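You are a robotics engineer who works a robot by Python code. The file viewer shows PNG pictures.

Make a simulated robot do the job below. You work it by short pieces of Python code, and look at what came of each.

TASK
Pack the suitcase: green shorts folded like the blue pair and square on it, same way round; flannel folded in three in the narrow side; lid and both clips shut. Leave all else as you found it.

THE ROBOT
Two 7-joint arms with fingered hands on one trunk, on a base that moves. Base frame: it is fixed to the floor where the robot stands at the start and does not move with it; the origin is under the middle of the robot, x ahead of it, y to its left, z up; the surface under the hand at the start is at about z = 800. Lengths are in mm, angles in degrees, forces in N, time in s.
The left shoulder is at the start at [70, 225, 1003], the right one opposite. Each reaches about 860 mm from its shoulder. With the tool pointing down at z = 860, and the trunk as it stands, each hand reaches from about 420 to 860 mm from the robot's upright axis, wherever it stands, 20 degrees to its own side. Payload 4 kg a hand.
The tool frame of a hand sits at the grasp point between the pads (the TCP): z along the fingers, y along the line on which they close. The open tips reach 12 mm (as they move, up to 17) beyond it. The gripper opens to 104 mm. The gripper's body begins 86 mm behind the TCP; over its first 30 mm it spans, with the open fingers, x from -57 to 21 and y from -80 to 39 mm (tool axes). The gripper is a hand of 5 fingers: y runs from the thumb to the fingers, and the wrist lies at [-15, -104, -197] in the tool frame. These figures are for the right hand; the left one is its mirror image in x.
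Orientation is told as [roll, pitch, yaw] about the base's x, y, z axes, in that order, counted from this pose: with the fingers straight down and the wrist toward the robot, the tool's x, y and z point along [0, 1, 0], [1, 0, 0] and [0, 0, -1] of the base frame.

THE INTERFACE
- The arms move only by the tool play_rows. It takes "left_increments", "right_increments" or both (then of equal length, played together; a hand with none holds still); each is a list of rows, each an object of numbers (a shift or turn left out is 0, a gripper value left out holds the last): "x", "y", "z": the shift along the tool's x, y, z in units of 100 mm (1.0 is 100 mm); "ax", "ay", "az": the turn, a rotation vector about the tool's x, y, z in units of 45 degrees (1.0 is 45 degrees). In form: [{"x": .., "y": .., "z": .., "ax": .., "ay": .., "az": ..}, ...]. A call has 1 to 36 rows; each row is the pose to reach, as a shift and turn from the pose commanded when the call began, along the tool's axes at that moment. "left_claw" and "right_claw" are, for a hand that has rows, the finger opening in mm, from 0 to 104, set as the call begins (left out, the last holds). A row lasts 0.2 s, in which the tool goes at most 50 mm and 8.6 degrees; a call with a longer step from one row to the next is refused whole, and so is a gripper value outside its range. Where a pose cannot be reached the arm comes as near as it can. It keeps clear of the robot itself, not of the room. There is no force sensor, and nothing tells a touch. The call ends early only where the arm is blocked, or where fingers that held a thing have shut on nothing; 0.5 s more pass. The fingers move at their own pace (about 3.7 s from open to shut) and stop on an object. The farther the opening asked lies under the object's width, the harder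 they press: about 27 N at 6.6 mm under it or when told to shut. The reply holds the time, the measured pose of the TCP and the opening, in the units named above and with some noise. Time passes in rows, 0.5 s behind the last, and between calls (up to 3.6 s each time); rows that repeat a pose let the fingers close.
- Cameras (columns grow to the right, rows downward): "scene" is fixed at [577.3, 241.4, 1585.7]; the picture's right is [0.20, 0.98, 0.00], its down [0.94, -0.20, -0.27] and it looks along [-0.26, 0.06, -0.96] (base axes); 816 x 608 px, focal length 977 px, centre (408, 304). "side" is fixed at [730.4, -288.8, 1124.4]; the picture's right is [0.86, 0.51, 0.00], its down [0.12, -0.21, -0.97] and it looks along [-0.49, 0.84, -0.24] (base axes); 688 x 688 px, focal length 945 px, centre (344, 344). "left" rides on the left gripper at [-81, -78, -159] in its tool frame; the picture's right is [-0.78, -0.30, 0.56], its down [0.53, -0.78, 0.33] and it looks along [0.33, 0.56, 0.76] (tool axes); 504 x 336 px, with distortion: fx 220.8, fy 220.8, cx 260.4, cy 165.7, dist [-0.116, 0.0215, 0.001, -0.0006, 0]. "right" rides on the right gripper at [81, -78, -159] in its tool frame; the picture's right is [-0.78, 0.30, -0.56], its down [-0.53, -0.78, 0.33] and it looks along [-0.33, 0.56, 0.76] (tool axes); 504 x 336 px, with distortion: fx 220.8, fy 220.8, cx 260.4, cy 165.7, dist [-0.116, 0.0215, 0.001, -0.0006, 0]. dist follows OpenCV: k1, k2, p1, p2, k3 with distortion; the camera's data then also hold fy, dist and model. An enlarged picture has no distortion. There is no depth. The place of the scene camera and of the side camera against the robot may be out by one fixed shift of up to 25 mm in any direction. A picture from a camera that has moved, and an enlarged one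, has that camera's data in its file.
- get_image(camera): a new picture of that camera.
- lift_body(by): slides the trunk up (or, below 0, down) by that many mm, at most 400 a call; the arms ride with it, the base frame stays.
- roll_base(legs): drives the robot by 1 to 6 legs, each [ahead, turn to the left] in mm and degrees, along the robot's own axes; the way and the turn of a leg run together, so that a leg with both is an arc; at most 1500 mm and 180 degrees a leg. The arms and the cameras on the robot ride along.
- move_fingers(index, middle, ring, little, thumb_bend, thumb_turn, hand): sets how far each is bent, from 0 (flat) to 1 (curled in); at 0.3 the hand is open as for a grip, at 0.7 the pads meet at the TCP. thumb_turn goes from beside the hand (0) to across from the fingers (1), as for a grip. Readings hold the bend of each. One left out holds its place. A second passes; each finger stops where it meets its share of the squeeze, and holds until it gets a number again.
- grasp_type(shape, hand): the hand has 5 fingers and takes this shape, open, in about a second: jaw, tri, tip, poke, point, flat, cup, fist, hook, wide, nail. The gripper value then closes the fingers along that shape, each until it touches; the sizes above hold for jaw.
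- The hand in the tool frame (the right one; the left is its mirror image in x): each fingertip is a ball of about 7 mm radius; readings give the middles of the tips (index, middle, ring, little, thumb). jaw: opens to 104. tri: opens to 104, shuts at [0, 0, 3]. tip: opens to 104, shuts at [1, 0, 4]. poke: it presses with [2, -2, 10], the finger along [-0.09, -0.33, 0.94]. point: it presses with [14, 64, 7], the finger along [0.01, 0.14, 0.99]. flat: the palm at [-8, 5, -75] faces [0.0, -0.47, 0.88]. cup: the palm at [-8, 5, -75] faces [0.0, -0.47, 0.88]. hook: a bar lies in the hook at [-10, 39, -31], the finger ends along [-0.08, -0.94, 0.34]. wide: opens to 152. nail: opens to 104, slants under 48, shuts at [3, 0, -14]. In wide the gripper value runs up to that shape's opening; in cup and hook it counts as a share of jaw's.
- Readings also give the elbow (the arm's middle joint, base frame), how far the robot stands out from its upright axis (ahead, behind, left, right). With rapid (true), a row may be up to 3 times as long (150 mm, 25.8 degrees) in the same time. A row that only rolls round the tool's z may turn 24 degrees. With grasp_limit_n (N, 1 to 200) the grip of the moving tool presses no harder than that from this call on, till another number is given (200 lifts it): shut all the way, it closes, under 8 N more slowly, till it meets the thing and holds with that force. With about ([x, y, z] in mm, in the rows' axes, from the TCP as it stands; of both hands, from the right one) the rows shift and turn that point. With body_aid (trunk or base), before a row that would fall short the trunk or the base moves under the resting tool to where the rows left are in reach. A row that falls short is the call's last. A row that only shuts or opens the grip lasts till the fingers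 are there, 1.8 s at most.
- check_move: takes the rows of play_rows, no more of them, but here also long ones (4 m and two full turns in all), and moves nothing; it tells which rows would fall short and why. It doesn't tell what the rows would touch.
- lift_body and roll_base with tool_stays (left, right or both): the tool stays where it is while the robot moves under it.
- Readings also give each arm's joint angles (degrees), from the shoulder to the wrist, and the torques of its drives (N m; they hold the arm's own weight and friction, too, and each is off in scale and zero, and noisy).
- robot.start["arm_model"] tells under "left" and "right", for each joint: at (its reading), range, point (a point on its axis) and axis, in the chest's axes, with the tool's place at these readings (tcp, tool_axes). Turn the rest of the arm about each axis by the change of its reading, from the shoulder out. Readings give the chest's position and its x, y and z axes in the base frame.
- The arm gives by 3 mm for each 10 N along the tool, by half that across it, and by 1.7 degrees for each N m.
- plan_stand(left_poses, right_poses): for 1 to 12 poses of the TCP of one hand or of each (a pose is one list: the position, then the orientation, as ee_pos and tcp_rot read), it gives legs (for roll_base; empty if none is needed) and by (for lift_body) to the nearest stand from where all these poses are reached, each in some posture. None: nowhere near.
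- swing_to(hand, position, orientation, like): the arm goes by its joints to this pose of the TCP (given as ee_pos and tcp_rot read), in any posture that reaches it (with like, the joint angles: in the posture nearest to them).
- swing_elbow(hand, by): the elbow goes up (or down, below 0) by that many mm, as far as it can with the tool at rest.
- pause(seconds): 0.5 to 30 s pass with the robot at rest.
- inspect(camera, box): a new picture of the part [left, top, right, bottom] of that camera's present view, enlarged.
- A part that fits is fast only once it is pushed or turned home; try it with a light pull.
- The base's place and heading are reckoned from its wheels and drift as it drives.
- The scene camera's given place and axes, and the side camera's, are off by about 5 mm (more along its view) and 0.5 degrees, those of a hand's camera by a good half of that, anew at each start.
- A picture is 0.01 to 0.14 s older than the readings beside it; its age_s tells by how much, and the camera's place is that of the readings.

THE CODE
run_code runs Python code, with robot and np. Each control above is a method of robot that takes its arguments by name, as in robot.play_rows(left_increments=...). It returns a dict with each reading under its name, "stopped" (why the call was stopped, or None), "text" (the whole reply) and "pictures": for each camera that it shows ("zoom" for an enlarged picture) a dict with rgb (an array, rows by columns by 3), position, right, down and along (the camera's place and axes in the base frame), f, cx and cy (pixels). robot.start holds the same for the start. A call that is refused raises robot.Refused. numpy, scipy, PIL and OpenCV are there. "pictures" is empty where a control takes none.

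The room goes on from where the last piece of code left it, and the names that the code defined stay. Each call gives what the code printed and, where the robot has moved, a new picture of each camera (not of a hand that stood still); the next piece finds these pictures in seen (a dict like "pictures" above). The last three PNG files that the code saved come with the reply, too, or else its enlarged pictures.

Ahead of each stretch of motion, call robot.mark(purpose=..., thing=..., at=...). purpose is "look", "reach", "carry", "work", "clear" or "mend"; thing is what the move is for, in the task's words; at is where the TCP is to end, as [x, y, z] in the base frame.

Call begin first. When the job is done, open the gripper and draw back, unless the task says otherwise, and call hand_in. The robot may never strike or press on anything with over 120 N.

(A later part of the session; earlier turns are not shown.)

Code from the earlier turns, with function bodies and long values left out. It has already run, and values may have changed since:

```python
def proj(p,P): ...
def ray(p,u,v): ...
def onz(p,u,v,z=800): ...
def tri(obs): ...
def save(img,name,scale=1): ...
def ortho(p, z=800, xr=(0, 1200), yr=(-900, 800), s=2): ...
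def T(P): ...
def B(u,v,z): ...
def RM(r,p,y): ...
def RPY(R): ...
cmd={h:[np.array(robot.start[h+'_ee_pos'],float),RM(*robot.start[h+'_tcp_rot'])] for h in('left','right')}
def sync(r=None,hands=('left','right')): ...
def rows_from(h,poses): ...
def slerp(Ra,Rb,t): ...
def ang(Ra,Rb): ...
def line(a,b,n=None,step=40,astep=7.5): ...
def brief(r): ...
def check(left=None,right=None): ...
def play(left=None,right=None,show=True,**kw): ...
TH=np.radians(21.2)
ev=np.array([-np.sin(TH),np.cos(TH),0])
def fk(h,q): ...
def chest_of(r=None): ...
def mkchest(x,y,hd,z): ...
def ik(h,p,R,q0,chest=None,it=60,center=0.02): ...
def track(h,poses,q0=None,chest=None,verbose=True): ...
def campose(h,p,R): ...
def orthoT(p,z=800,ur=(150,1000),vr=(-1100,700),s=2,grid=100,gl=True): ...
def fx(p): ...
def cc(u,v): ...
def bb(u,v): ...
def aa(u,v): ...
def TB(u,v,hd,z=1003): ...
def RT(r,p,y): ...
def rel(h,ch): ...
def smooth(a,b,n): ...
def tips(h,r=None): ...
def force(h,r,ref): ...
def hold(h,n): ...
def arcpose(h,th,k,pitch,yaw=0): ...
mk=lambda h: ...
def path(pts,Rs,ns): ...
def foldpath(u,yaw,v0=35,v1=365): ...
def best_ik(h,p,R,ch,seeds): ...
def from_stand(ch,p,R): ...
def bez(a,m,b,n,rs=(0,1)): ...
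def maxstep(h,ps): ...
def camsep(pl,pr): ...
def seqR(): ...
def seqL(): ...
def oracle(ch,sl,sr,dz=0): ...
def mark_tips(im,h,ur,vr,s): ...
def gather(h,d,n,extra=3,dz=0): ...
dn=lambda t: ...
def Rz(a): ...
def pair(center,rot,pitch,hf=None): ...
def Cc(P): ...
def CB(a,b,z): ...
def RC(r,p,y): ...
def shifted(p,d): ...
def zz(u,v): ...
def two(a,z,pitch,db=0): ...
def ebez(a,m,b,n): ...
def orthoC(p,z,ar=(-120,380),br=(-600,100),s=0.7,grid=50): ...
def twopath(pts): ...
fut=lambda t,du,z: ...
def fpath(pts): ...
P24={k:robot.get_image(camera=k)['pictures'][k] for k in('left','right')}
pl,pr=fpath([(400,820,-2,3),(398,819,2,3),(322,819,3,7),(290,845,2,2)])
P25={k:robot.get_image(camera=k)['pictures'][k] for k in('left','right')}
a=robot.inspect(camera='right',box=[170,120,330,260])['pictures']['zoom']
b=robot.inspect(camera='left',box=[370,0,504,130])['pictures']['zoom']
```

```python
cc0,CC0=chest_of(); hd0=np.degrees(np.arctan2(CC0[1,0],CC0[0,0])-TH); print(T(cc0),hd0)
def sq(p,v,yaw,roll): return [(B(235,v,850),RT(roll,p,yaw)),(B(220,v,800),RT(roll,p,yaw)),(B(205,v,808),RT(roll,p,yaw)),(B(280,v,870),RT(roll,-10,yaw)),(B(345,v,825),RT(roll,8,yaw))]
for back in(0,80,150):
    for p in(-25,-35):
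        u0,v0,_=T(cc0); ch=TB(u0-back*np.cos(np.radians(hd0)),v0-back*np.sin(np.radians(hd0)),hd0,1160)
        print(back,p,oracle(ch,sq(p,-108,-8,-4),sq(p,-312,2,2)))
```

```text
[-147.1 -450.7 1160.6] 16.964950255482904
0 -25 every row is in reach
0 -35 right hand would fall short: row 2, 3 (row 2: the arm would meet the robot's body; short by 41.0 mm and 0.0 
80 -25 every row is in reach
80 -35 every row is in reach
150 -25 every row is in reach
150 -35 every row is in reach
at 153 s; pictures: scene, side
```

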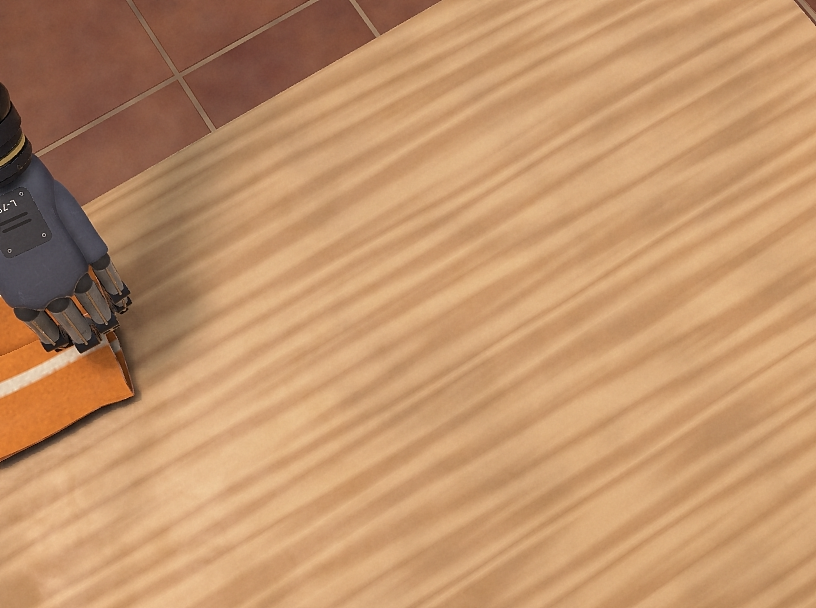

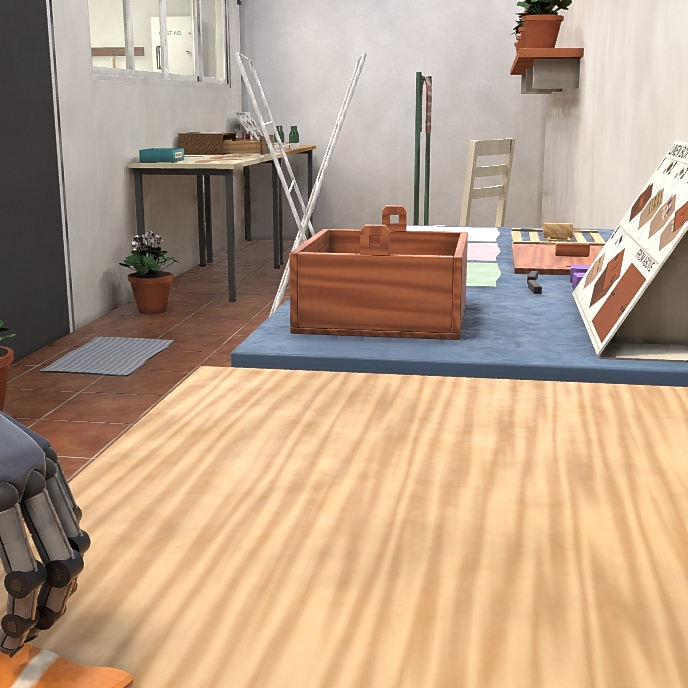

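```python
robot.mark(purpose='reach',thing='flannel',at=B(205,-312,808).tolist())
r=robot.roll_base(legs=[[-100,0]]); sync(r); brief(r); print(T(r['chest position']))
P26={k:robot.get_image(camera=k)['pictures'][k] for k in('left','right')}
for nm,k in(('a.png','right'),('b.png','left')):
    im=orthoT(P26[k],805,(140,440),(-440,-40),0.45,50); save(im,nm)
a=robot.inspect(camera='right',box=[100,50,340,290])['pictures']['zoom']; save(a['rgb'],'c.png',2.6)
```

```text
t 154.4 stopped None base [-56.9, -537.0, 38.2] chest [-56.3, -537.6, 1160.6]
  left [234.3, -68.5, 845.4] T [ 193.7 -148.6  845.4] [-3.8, 2.4, 17.4] w 44.1 q [75.1, 57.6, -93.2, 113.0, 54.0, -50.2, 47.6] elb [-158.0, 9.0, 1110.0]
  right [303.2, -256.9, 844.3] T [ 189.8 -349.2  844.3] [-0.1, 2.1, 27.0] w 43.8 q [74.2, 17.6, -96.1, 113.5, -141.3, 97.4, -72.7] elb [431.0, -544.0, 1071.0]
[-246.9 -480.9 1160.6]
at 154 s; pictures: scene, right, left, side, a.png, b.png, c.png
```

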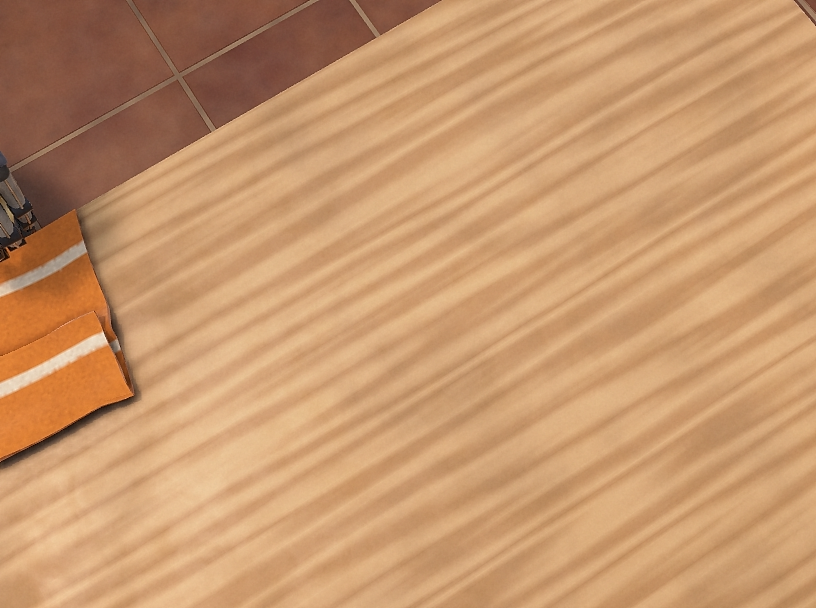

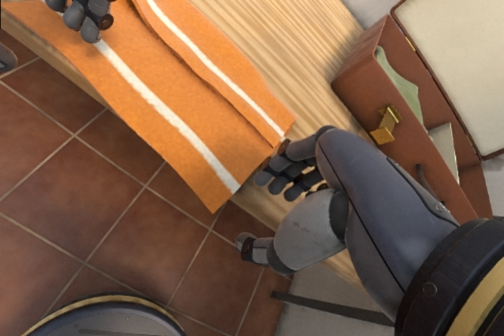

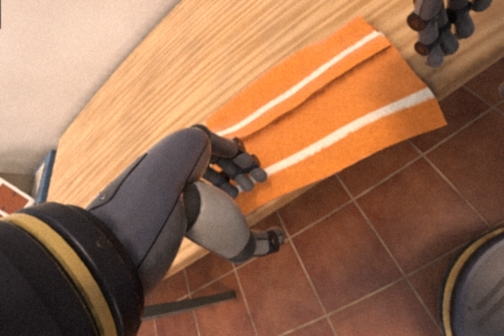

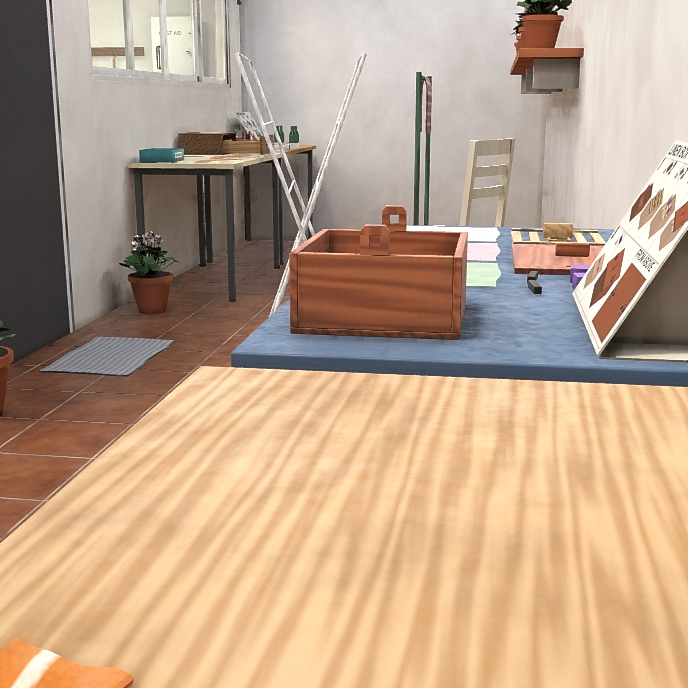

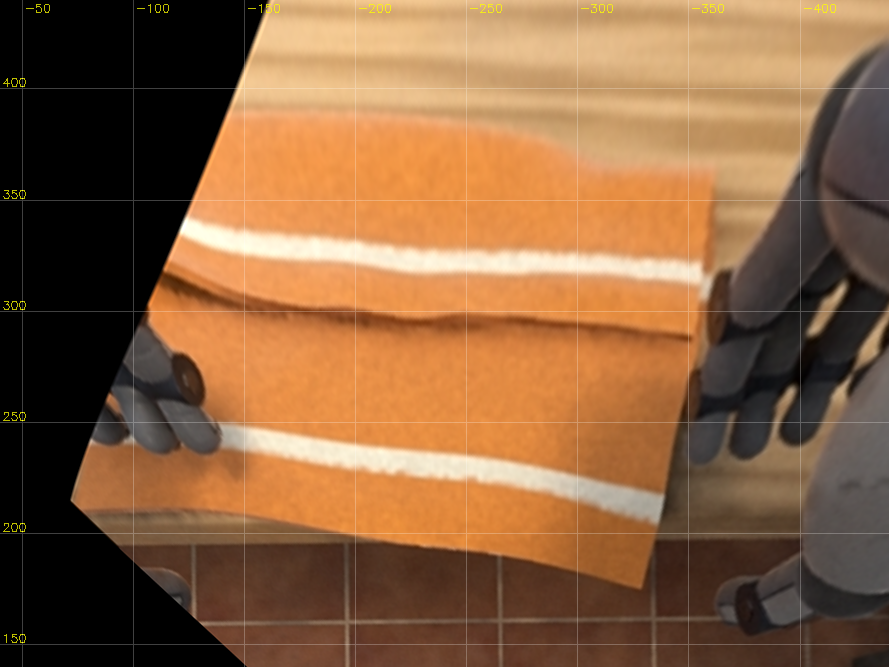

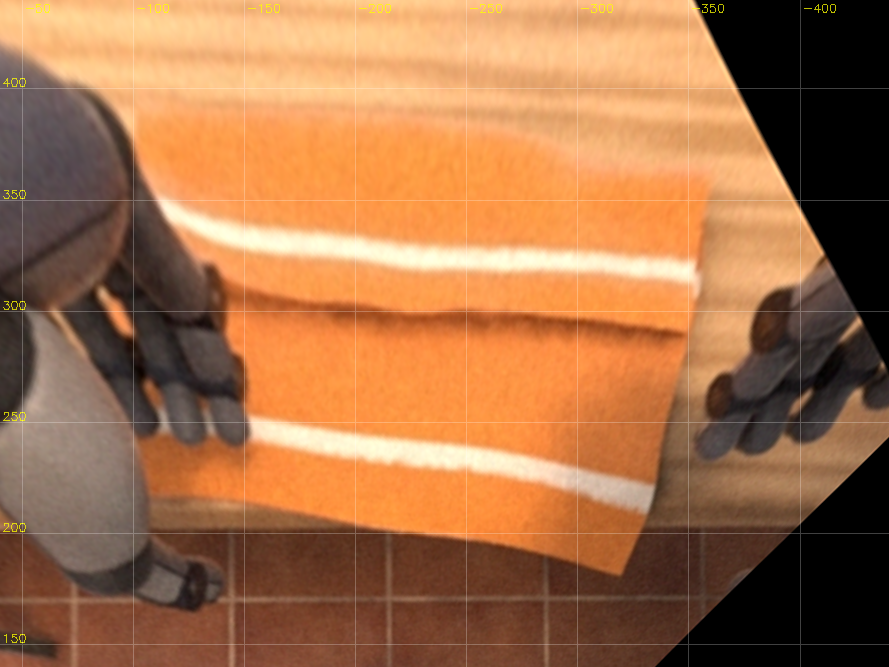

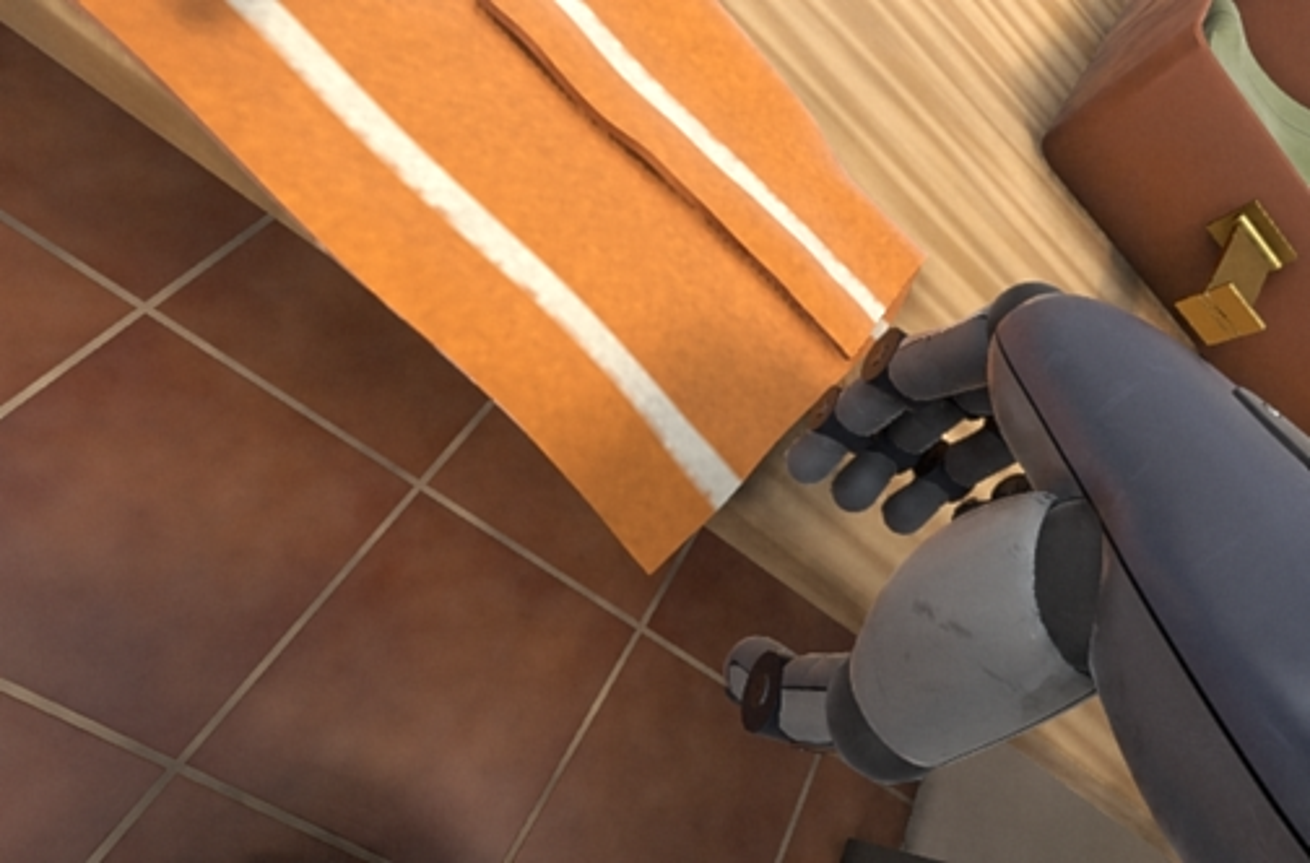

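```python
X,res=tri([(P25['right'],184.5,327),(P26['right'],214,214),(P26['left'],446,125)]); print('corner R',T(X),res)
X,res=tri([(P25['right'],184.5,327),(P26['right'],214,214)]); print('corner R',T(X),res)
X,res=tri([(P25['right'],216,297),(P26['right'],239,189)]); print('stripe R',T(X),res)
print('corner L',T(onz(P25['left'],278,308,803)),T(onz(fx(seen['scene']),75,209,803)),'table edge true',T(onz(fx(seen['scene']),85,203,801)))
save(orthoT(P26['right'],801,(160,260),(-420,-60),0.36,20),'a.png'); save(orthoT(P25['left'],801,(160,260),(-420,-60),0.36,20),'b.png'); save(orthoT(P25['right'],801,(160,260),(-420,-60),0.36,20),'c.png')
```

```text
corner R [ 182.9 -332.   787.4] [2.8 3.1 5.8]
corner R [ 181.  -334.1  788.3] [0.4 0.4]
stripe R [ 213.6 -340.1  804.4] [0.5 0.5]
corner L [218.  -74.2 803. ] [223.1 -71.8 803. ] table edge true [221.9 -62.2 801. ]
at 154 s; pictures: a.png, b.png, c.png
```

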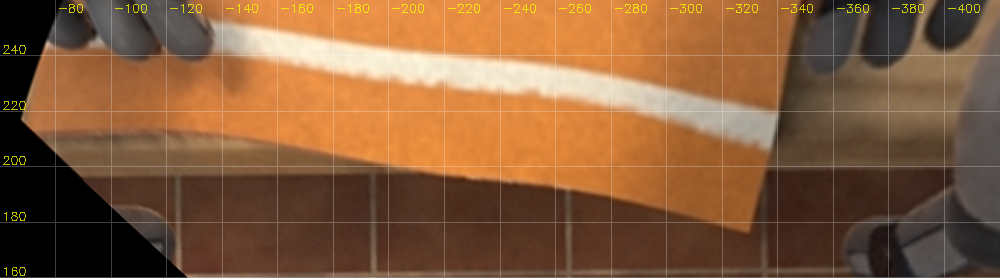

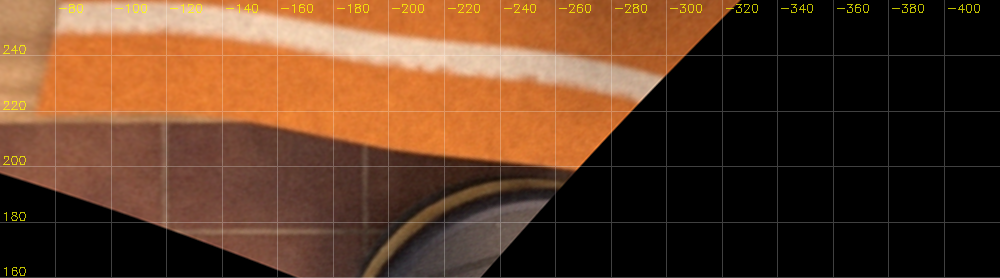

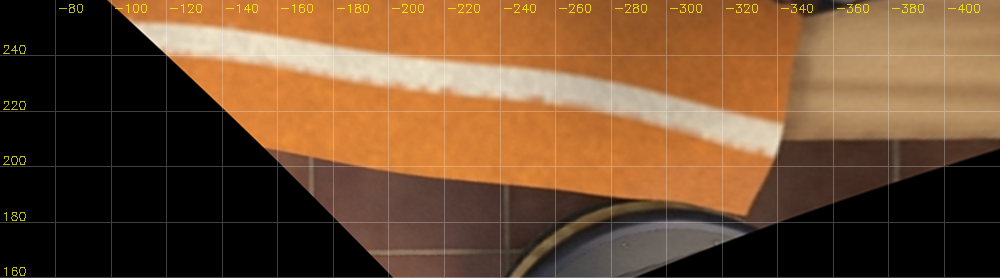

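```python
RRn=RT(3,-35,0); RLn=RT(-4,-35,-4)
def tcp_for_thumb(P,R,ty): return P-R@np.array([0,ty,3.])
tR1=(tcp_for_thumb(B(163,-308,772),RRn,-42),RRn); tR2=(tcp_for_thumb(B(197,-308,774),RRn,-42),RRn)
tL1=(tcp_for_thumb(B(180,-100,778),RLn,-42),RLn); tL2=(tcp_for_thumb(B(197,-100,774),RLn,-42),RLn)
pr=path([cmd['right'][0],B(190,-315,835),tR1[0],tR2[0]],[cmd['right'][1],RT(2,-28,1),RRn,RRn],[5,3,3])
pl=path([cmd['left'][0],B(198,-108,838),tL1[0],tL2[0]],[cmd['left'][1],RT(-4,-28,-4),RLn,RLn],[5,3,3])
for ps in(pr,pl): print([tuple(np.round(T(p+R@np.array([0,y,4.]))[[0,2]]).astype(int).tolist()) for p,R in ps for y in(-38,38)])
print(camsep(pl,pr),maxstep('right',pr))
c=robot.check_move(right_increments=rows_from('right',pr),left_increments=rows_from('left',pl)); print(c['text'][:300])
if 'short' not in c['text']:
    r=play(left=pl,right=pr,left_claw=70,right_claw=70); print(tips('right'));print(tips('left'))
    a=robot.inspect(camera='right',box=[150,120,350,300]); b=robot.inspect(camera='left',box=[180,120,380,300])
```

```text
[(152, 836), (228, 841), (153, 830), (228, 843), (155, 824), (227, 845), (156, 819), (227, 847), (158, 814), (225, 849), (161, 800), (227, 839), (164, 787), (228, 828), (167, 773), (229, 817), (178, 774), (240, 818), (190, 775), (252, 818), (201, 775), (263, 819)]
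[(157, 837), (233, 842), (159, 832), (233, 845), (161, 827), (234, 847), (163, 822), (234, 850), (166, 817), (233, 852), (172, 804), (238, 843), (178, 792), (242, 833), (184, 779), (246, 823), (190, 778), (252, 822), (195, 777), (257, 820), (201, 775), (263, 819)]
65.8 (np.float64(12.5), np.float64(6.1))
every row is in reach
left fingertips at the last pose, as now bent (base frame): [[278.0, -10.0, 813.0], [274.0, 6.0, 812.0], [267.0, 22.0, 815.0], [259.0, 35.0, 825.0], [230.0, -19.0, 780.0]]
right fingertips at the last pose, as now bent (base frame): [[349.0, -189.0, 814.0], [356.0, -205.0, 813.
t 157.7 stopped None base [-56.9, -537.0, 38.2] chest [-55.4, -536.7, 1159.9]
  left [251.4, -11.5, 799.8] T [ 230.2 -101.6  799.8] [-4.1, -34.8, 17.3] w 69.9 q [28.9, 60.4, -61.2, 104.4, -31.4, -16.7, 96.7] elb [-237.0, -40.0, 1008.0]
  right [327.4, -204.0, 799.7] T [ 231.5 -308.6  799.7] [2.8, -34.9, 21.2] w 69.6 q [77.3, -4.1, -127.3, 97.3, -163.7, 107.7, -42.6] elb [364.0, -443.0, 1076.0]
  err left [ 0.4  0.6 -0.7] 0.2
  err right [ 1.8  0.2 -0.8] 0.2
[[ 268.2 -301.5  820. ]
 [ 268.3 -318.9  819.9]
 [ 266.3 -334.9  822.6]
 [ 260.  -351.3  831. ]
 [ 198.3 -308.3  772.2]]
[[ 266.1 -109.7  821.1]
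 [ 268.   -93.8  819.4]
 [ 267.8  -76.8  822.4]
 [ 260.2  -60.7  829.3]
 [ 197.   -99.3  773. ]]
at 158 s; pictures: scene, right, left, side, 191_zoom.png, 192_zoom.png
```

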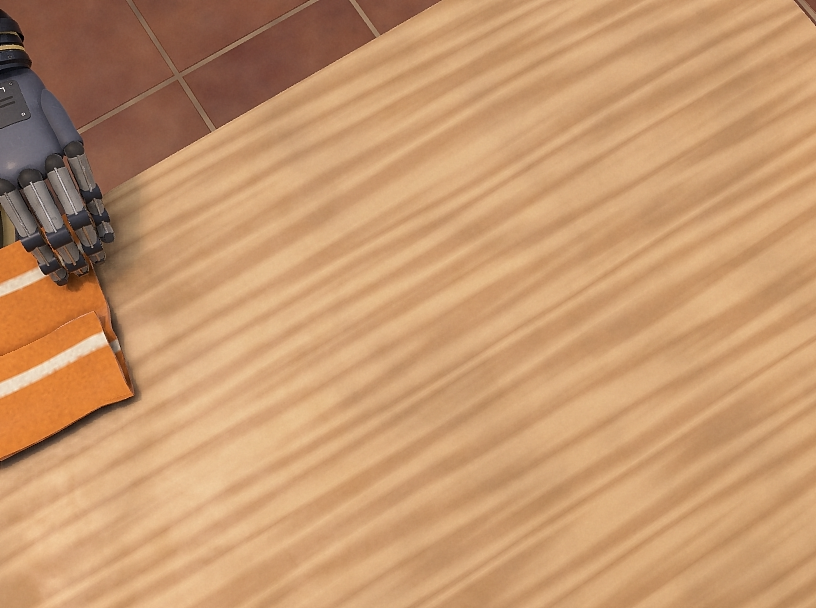

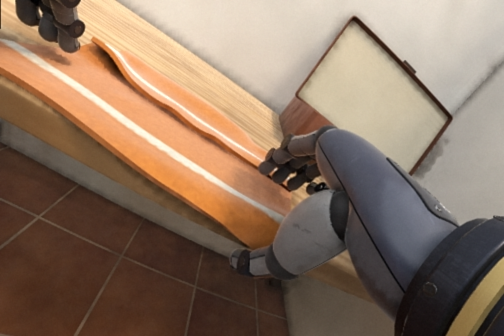

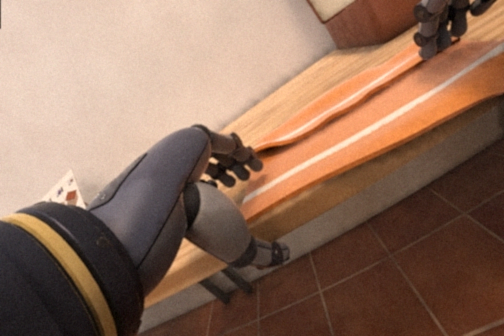

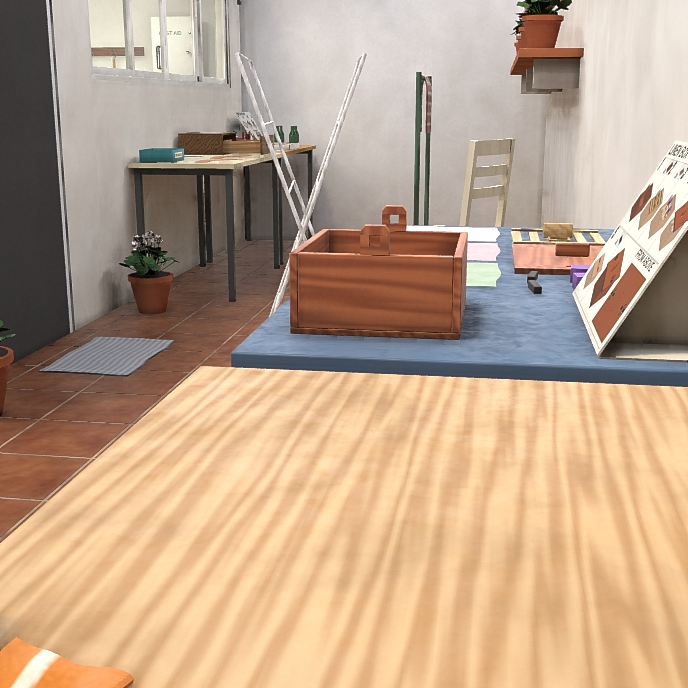

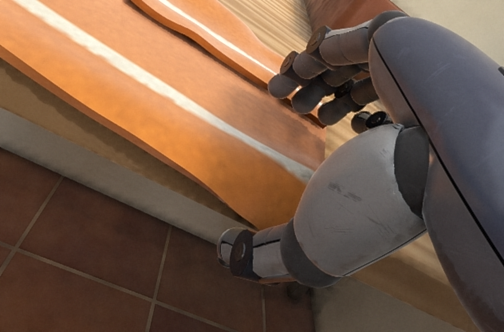

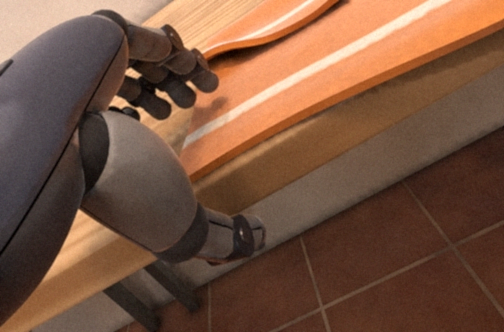

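```python
def closepath(R,v,ss,zs):
    out=[]
    for i in range(1,14):
        s=max(17,84-67*i/12); zf=np.interp(s,ss,zs); fy=s/2 if s>22 else np.interp(s,[17,22],[4,11])
        F=B(197+0.819*s,0,zf); p=F-R@np.array([0,fy,4.]); p=p+ev*(v-p@ev); out.append((p,R))
    return out
pr=closepath(RRn,-308.5,[17,22,42,55,84],[813,811,811,817,821]); pl=closepath(RLn,-100,[17,22,60,84],[813,811,811,821])
print(np.round(T(np.array([p for p,_ in pl]))[:,[0,2]]).tolist())
c=robot.check_move(right_increments=rows_from('right',pr),left_increments=rows_from('left',pl)); print(c['text'][:200])
if 'short' not in c['text']:
    robot.mark(purpose='work',thing='flannel',at=pr[-1][0].tolist())
    r=play(left=pl,right=pr,left_claw=0,right_claw=0); print(tips('right'));print(tips('left'))
    a=robot.inspect(camera='right',box=[150,120,350,300]); b=robot.inspect(camera='left',box=[180,120,380,300])
```

```text
[[227.0, 799.0], [225.0, 799.0], [222.0, 798.0], [220.0, 797.0], [218.0, 798.0], [215.0, 800.0], [213.0, 801.0], [211.0, 803.0], [209.0, 805.0], [206.0, 806.0], [204.0, 808.0], [205.0, 814.0], [205.0, 814.0]]
every row is in reach
left fingertips at the last pose, as now bent (base frame): [[265.0, -14.0, 834.0], [261.0, 3.0, 833.0], [254.0, 19.0, 836.0], [242.0, 30.0, 843.0], [197.0, -29.0, 786.0]]
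right 
t 160.8 stopped None base [-56.9, -537.0, 38.2] chest [-55.6, -536.9, 1160.6]
  left [227.5, -18.1, 813.9] T [205.6 -99.1 813.9] [-4.2, -34.8, 17.3] w 0.0 q [25.1, 64.8, -58.4, 109.7, -32.0, -17.6, 98.0] elb [-260.0, -41.0, 1024.0]
  right [304.2, -213.4, 813.5] T [ 206.4 -309.   813.5] [2.9, -35.0, 21.2] w 0.0 q [76.7, -4.8, -125.3, 101.0, -163.8, 112.7, -43.3] elb [360.0, -441.0, 1074.0]
  err left [-0.2  0.9 -0.1] 0.3
  err right [ 1.2 -0.  -0.5] 0.1
[[ 211.4 -301.9  812.2]
 [ 212.4 -319.   810. ]
 [ 207.4 -336.   811.6]
 [ 235.4 -352.6  846.6]
 [ 199.  -309.   804.5]]
[[ 210.1 -106.8  812.7]
 [ 211.8  -88.3  811.2]
 [ 208.6  -72.1  812.5]
 [ 239.5  -57.7  846.1]
 [ 196.7  -98.6  802.8]]
at 162 s; pictures: scene, right, left, side, 196_zoom.png, 197_zoom.png
```

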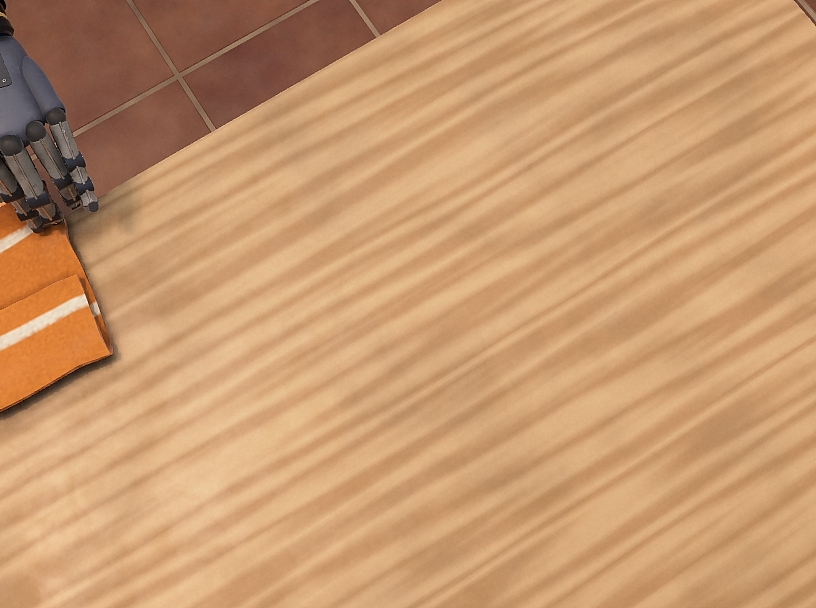

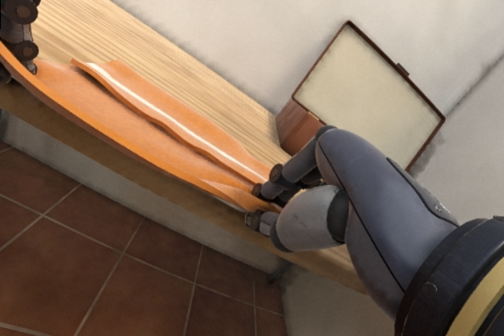

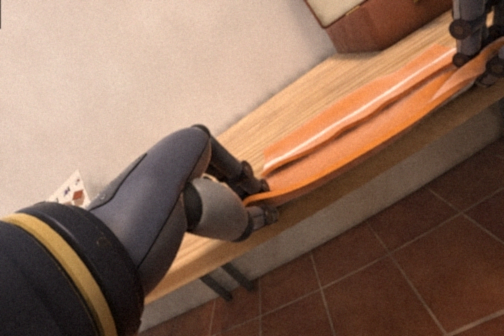

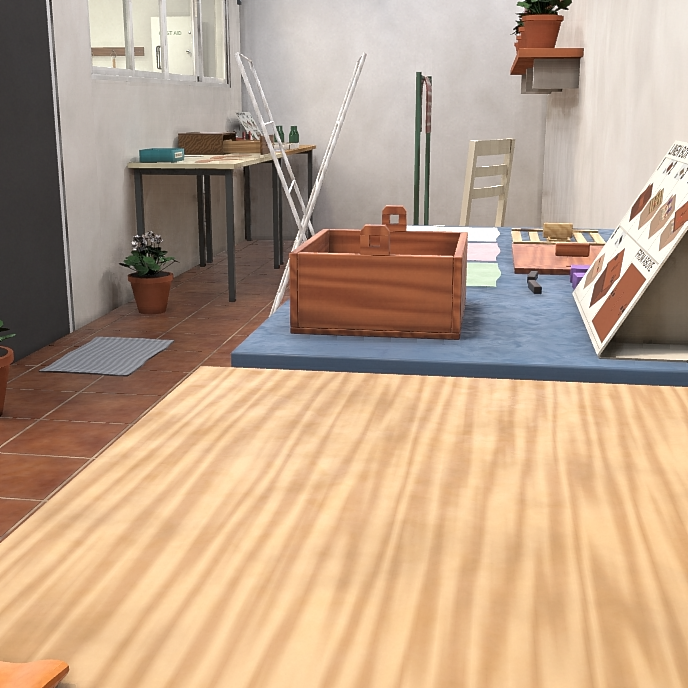

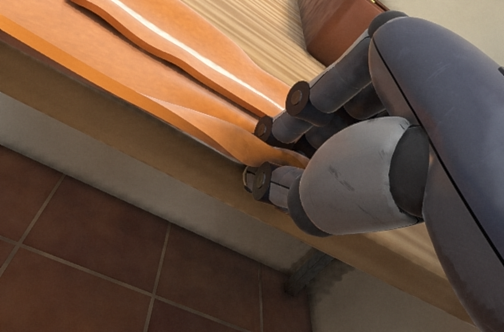

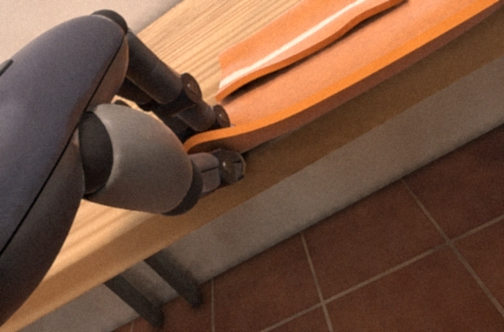

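```python
P27=dict(seen); Sx=fx(P27['scene'])
for n,uv,z in(('far L',(114,355),808),('far mid',(0,410),808),('flapL',(78,275),812),('flap mid',(0,310),810),('stripe near',(5,244),805),('flapstripe',(5,340),810)): print(n,T(onz(Sx,*uv,z)))
save(orthoT(P27['right'],809,(160,420),(-420,-20),0.4,20),'a.png'); save(orthoT(P27['left'],809,(160,420),(-420,-20),0.4,20),'b.png')
a=robot.inspect(camera='right',box=[190,150,310,250])['pictures']['zoom']; save(a['rgb'],'c.png',2)
```

```text
far L [ 355.3 -104.   808. ]
far mid [ 345.3 -201.8  808. ]
flapL [280.9 -96.1 812. ]
flap mid [ 271.8 -164.   810. ]
stripe near [ 220.  -135.6  805. ]
flapstripe [ 296.7 -172.   810. ]
at 163 s; pictures: a.png, b.png, c.png
```

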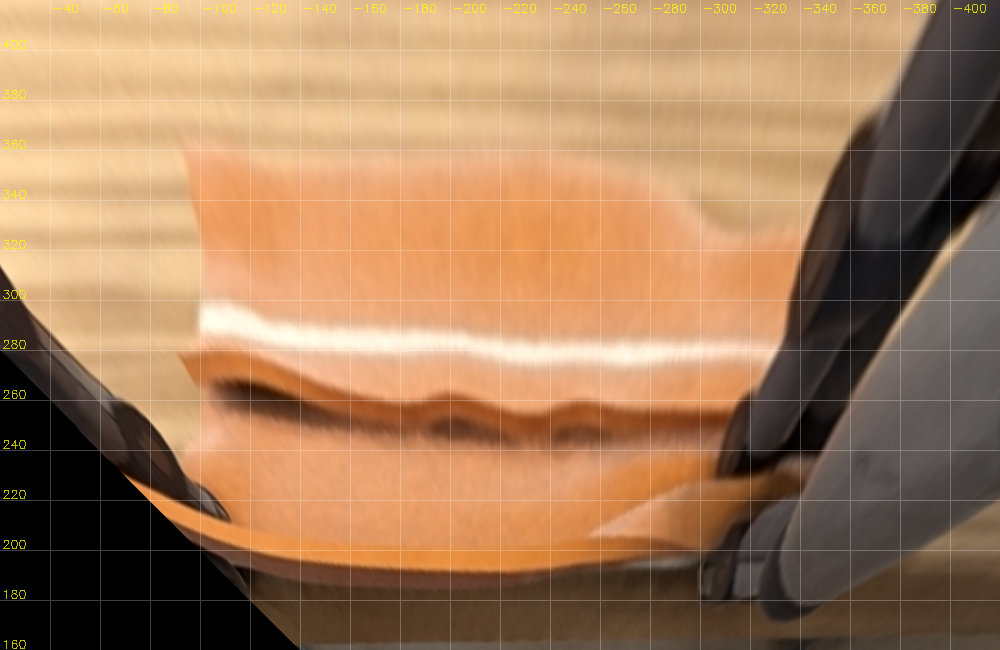

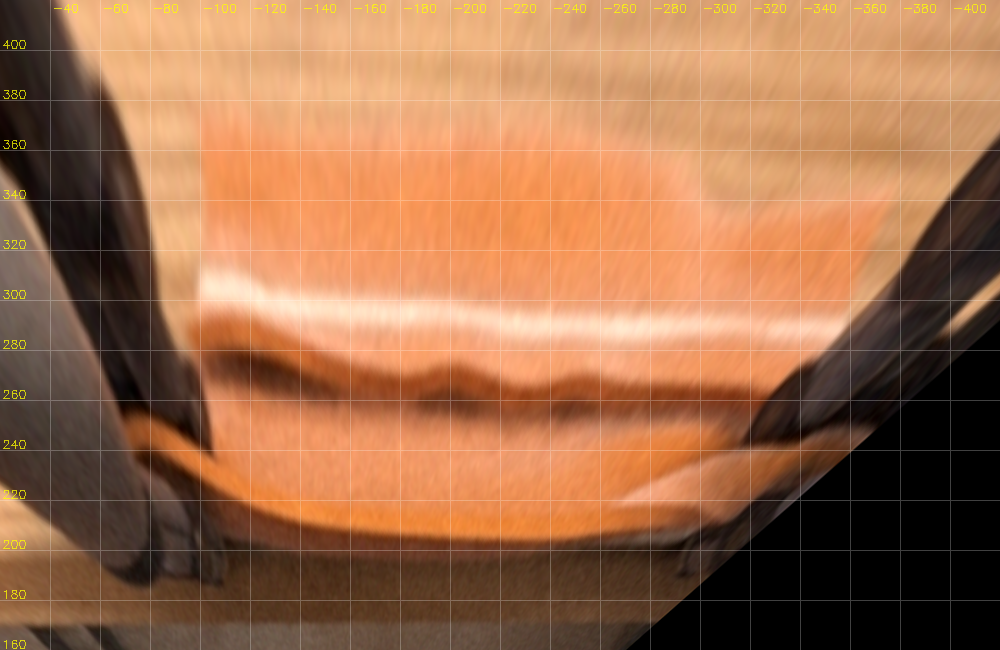

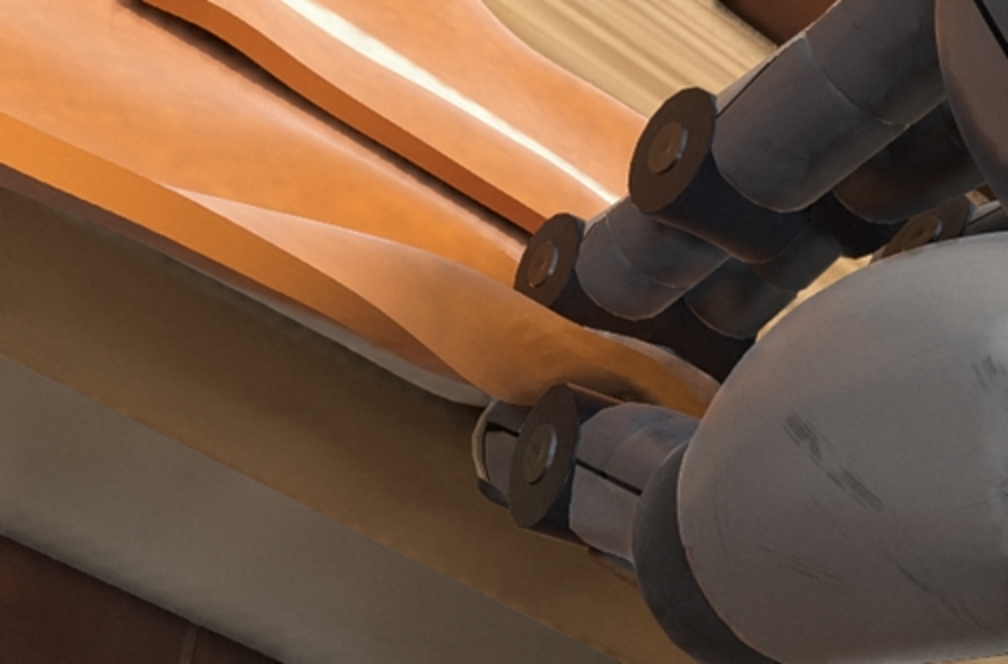

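```python
pr=path([cmd['right'][0],B(212,-309,826),B(238,-312,846),B(253,-314,844),B(272,-316,826)],[RRn,RT(3,-28,0),RT(3,-12,-2),RT(3,-4,-3),RT(3,6,-5)],[2,3,2,3])
pl=path([cmd['left'][0],B(214,-101,830),B(255,-105,867),B(277,-108,864),B(317,-112,827)],[RLn,RT(-4,-28,-4),RT(-4,-12,-6),RT(-4,-4,-8),RT(-4,6,-10)],[2,3,2,3])
print(camsep(pl,pr),maxstep('left',pl),[round(float(np.linalg.norm(a[0]-b[0]))) for a,b in zip(pl,pr)])
c=robot.check_move(right_increments=rows_from('right',pr),left_increments=rows_from('left',pl)); print(c['text'][:200])
if 'short' not in c['text']:
    robot.mark(purpose='work',thing='flannel',at=pr[-1][0].tolist())
    r=play(left=pl,right=pr)
    P28={k:robot.get_image(camera=k)['pictures'][k] for k in('left','right')}
    save(orthoT(P28['right'],812,(180,420),(-420,-20),0.4,20),'a.png'); save(orthoT(P28['left'],812,(180,420),(-420,-20),0.4,20),'b.png')
```

```text
73.5 (np.float64(18.5), np.float64(5.4)) [208, 208, 208, 208, 209, 209, 208, 208, 208, 209]
every row is in reach
left fingertips at the last pose, as now bent (base frame): [[342.0, 4.0, 822.0], [338.0, 20.0, 820.0], [331.0, 37.0, 824.0], [369.0, 62.0, 831.0], [327.0, 7.0, 823.0]]
right fin
t 165.2 stopped None base [-56.9, -537.0, 38.2] chest [-54.9, -536.9, 1160.8]
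  left [337.6, 10.4, 826.3] T [ 318.5 -112.4  826.3] [-3.9, 6.3, 11.2] w 0.0 q [87.5, 37.3, -109.6, 74.8, 90.3, -38.2, 13.8] elb [-39.0, -2.0, 1142.0]
  right [370.0, -195.8, 825.5] T [ 274.2 -316.4  825.5] [3.3, 6.2, 16.3] w 0.0 q [83.4, 12.8, -104.6, 92.2, -128.4, 80.6, -68.6] elb [427.0, -513.0, 1118.0]
  err left [ 1.6  0.2 -0.7] 0.3
  err right [ 2.1  0.5 -0.5] 0.4
at 166 s; pictures: scene, right, left, side, a.png, b.png
```

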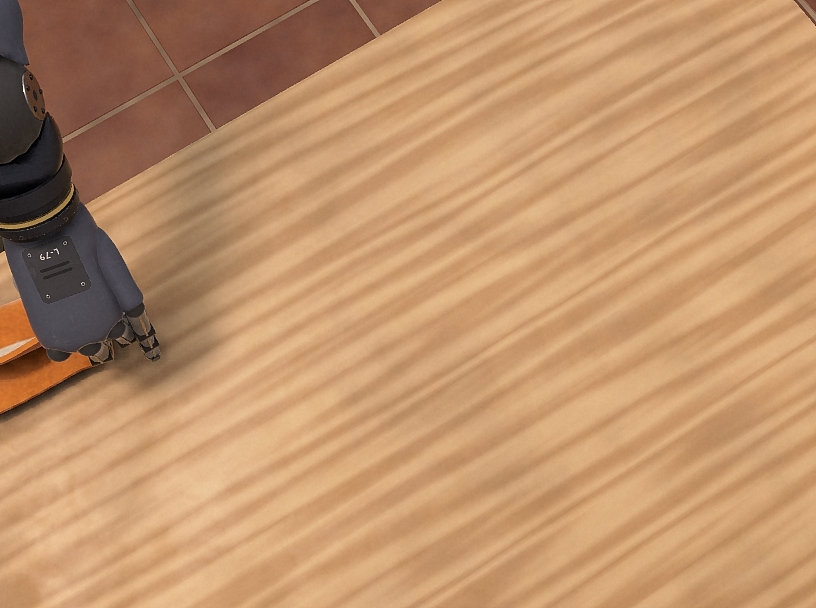

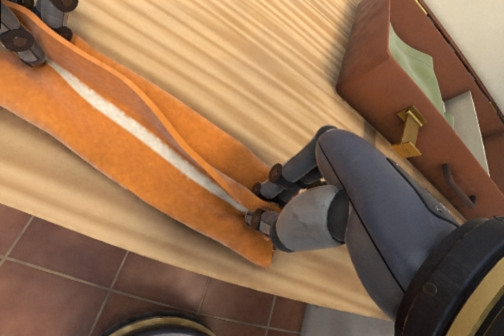

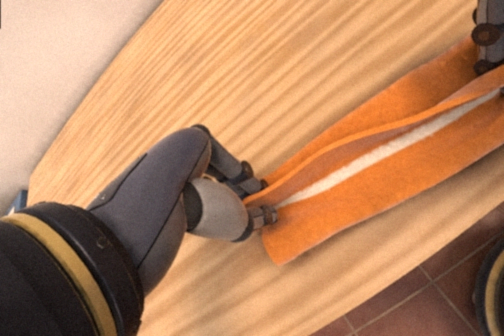

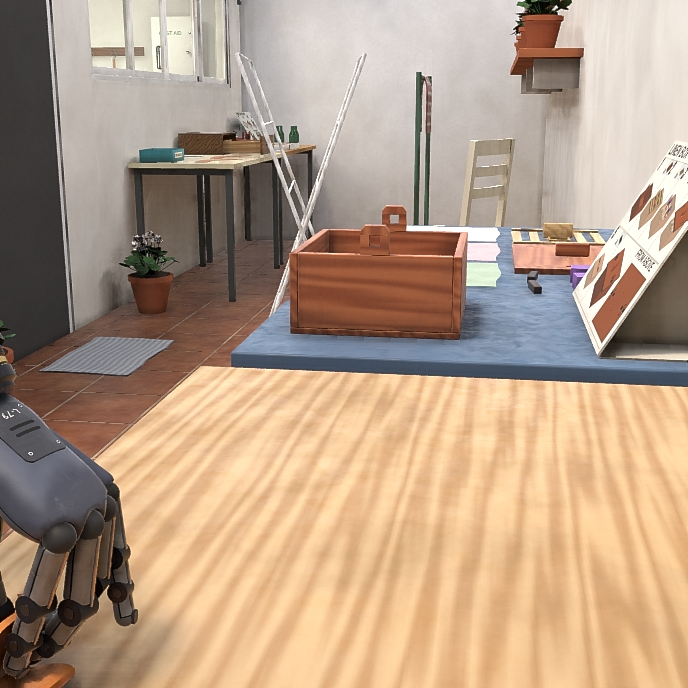

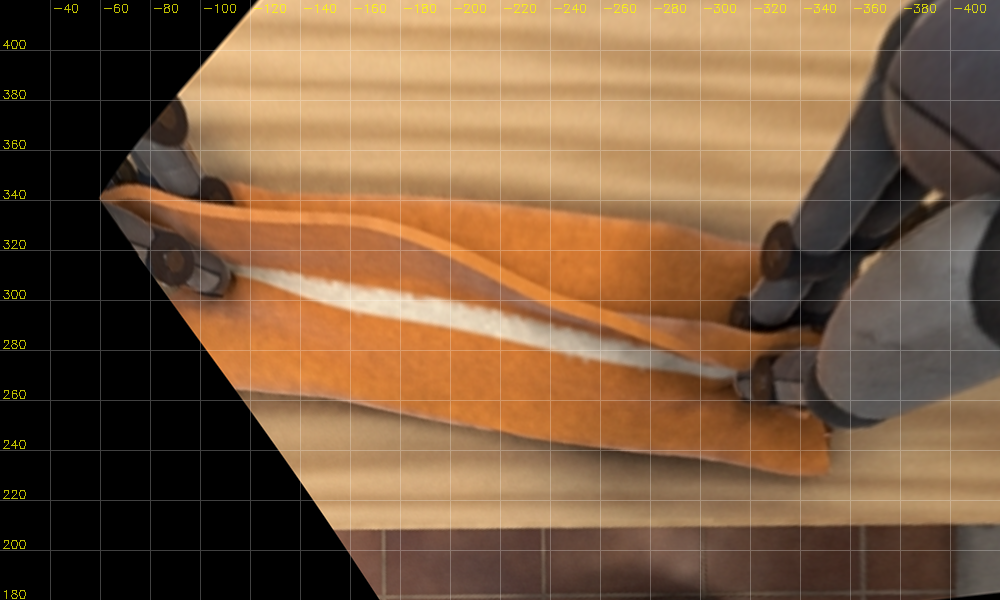

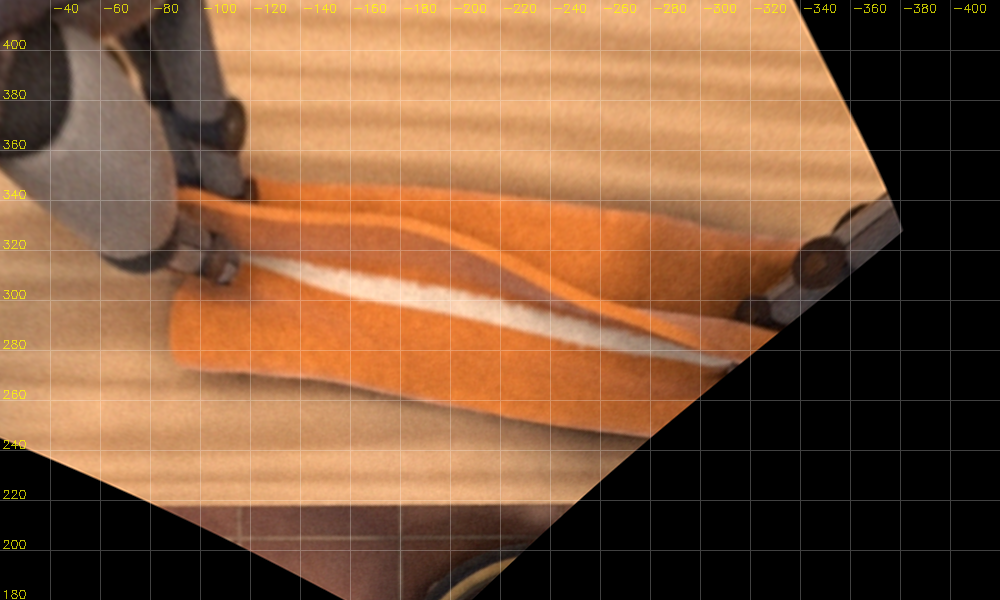

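```python
pr=path([cmd['right'][0],B(276,-316.5,829),B(340,-323,830),B(345,-322,890)],[cmd['right'][1],RT(3,5,-5),RT(3,2,-5),RT(3,0,0)],[4,5,3])
pl=path([cmd['left'][0],B(321,-112.5,830),B(372,-118,831),B(377,-112,890)],[cmd['left'][1],RT(-4,5,-10),RT(-4,2,-10),RT(-4,0,-8)],[4,5,3])
robot.mark(purpose='clear',thing='flannel',at=pr[-1][0].tolist())
r=play(left=pl,right=pr,left_claw=54,right_claw=54)
P29={k:robot.get_image(camera=k)['pictures'][k] for k in('left','right')}
save(orthoT(P29['right'],812,(180,420),(-420,-20),0.4,20),'a.png'); save(orthoT(P29['left'],812,(180,420),(-420,-20),0.4,20),'b.png')
a=robot.inspect(camera='right',box=[0,70,280,336])['pictures']['zoom']; save(a['rgb'],'c.png',2.5)
```

```text
t 168.4 stopped None base [-56.9, -537.0, 38.2] chest [-55.4, -536.9, 1160.0]
  left [392.4, 32.6, 889.0] T [ 377.6 -111.5  889. ] [-3.8, 0.1, 13.2] w 53.4 q [91.4, 32.6, -107.3, 66.6, 95.1, -38.3, 10.8] elb [-13.0, -11.0, 1161.0]
  right [440.1, -175.6, 889.8] T [ 346.8 -322.9  889.8] [2.8, 0.1, 21.0] w 53.9 q [90.3, 15.7, -103.4, 87.7, -127.1, 76.5, -81.0] elb [436.0, -526.0, 1157.0]
  err left [ 0.4  0.7 -1. ] 0.2
  err right [ 2.  -0.2 -0.2] 0.3
at 168 s; pictures: scene, right, left, side, a.png, b.png, c.png
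```

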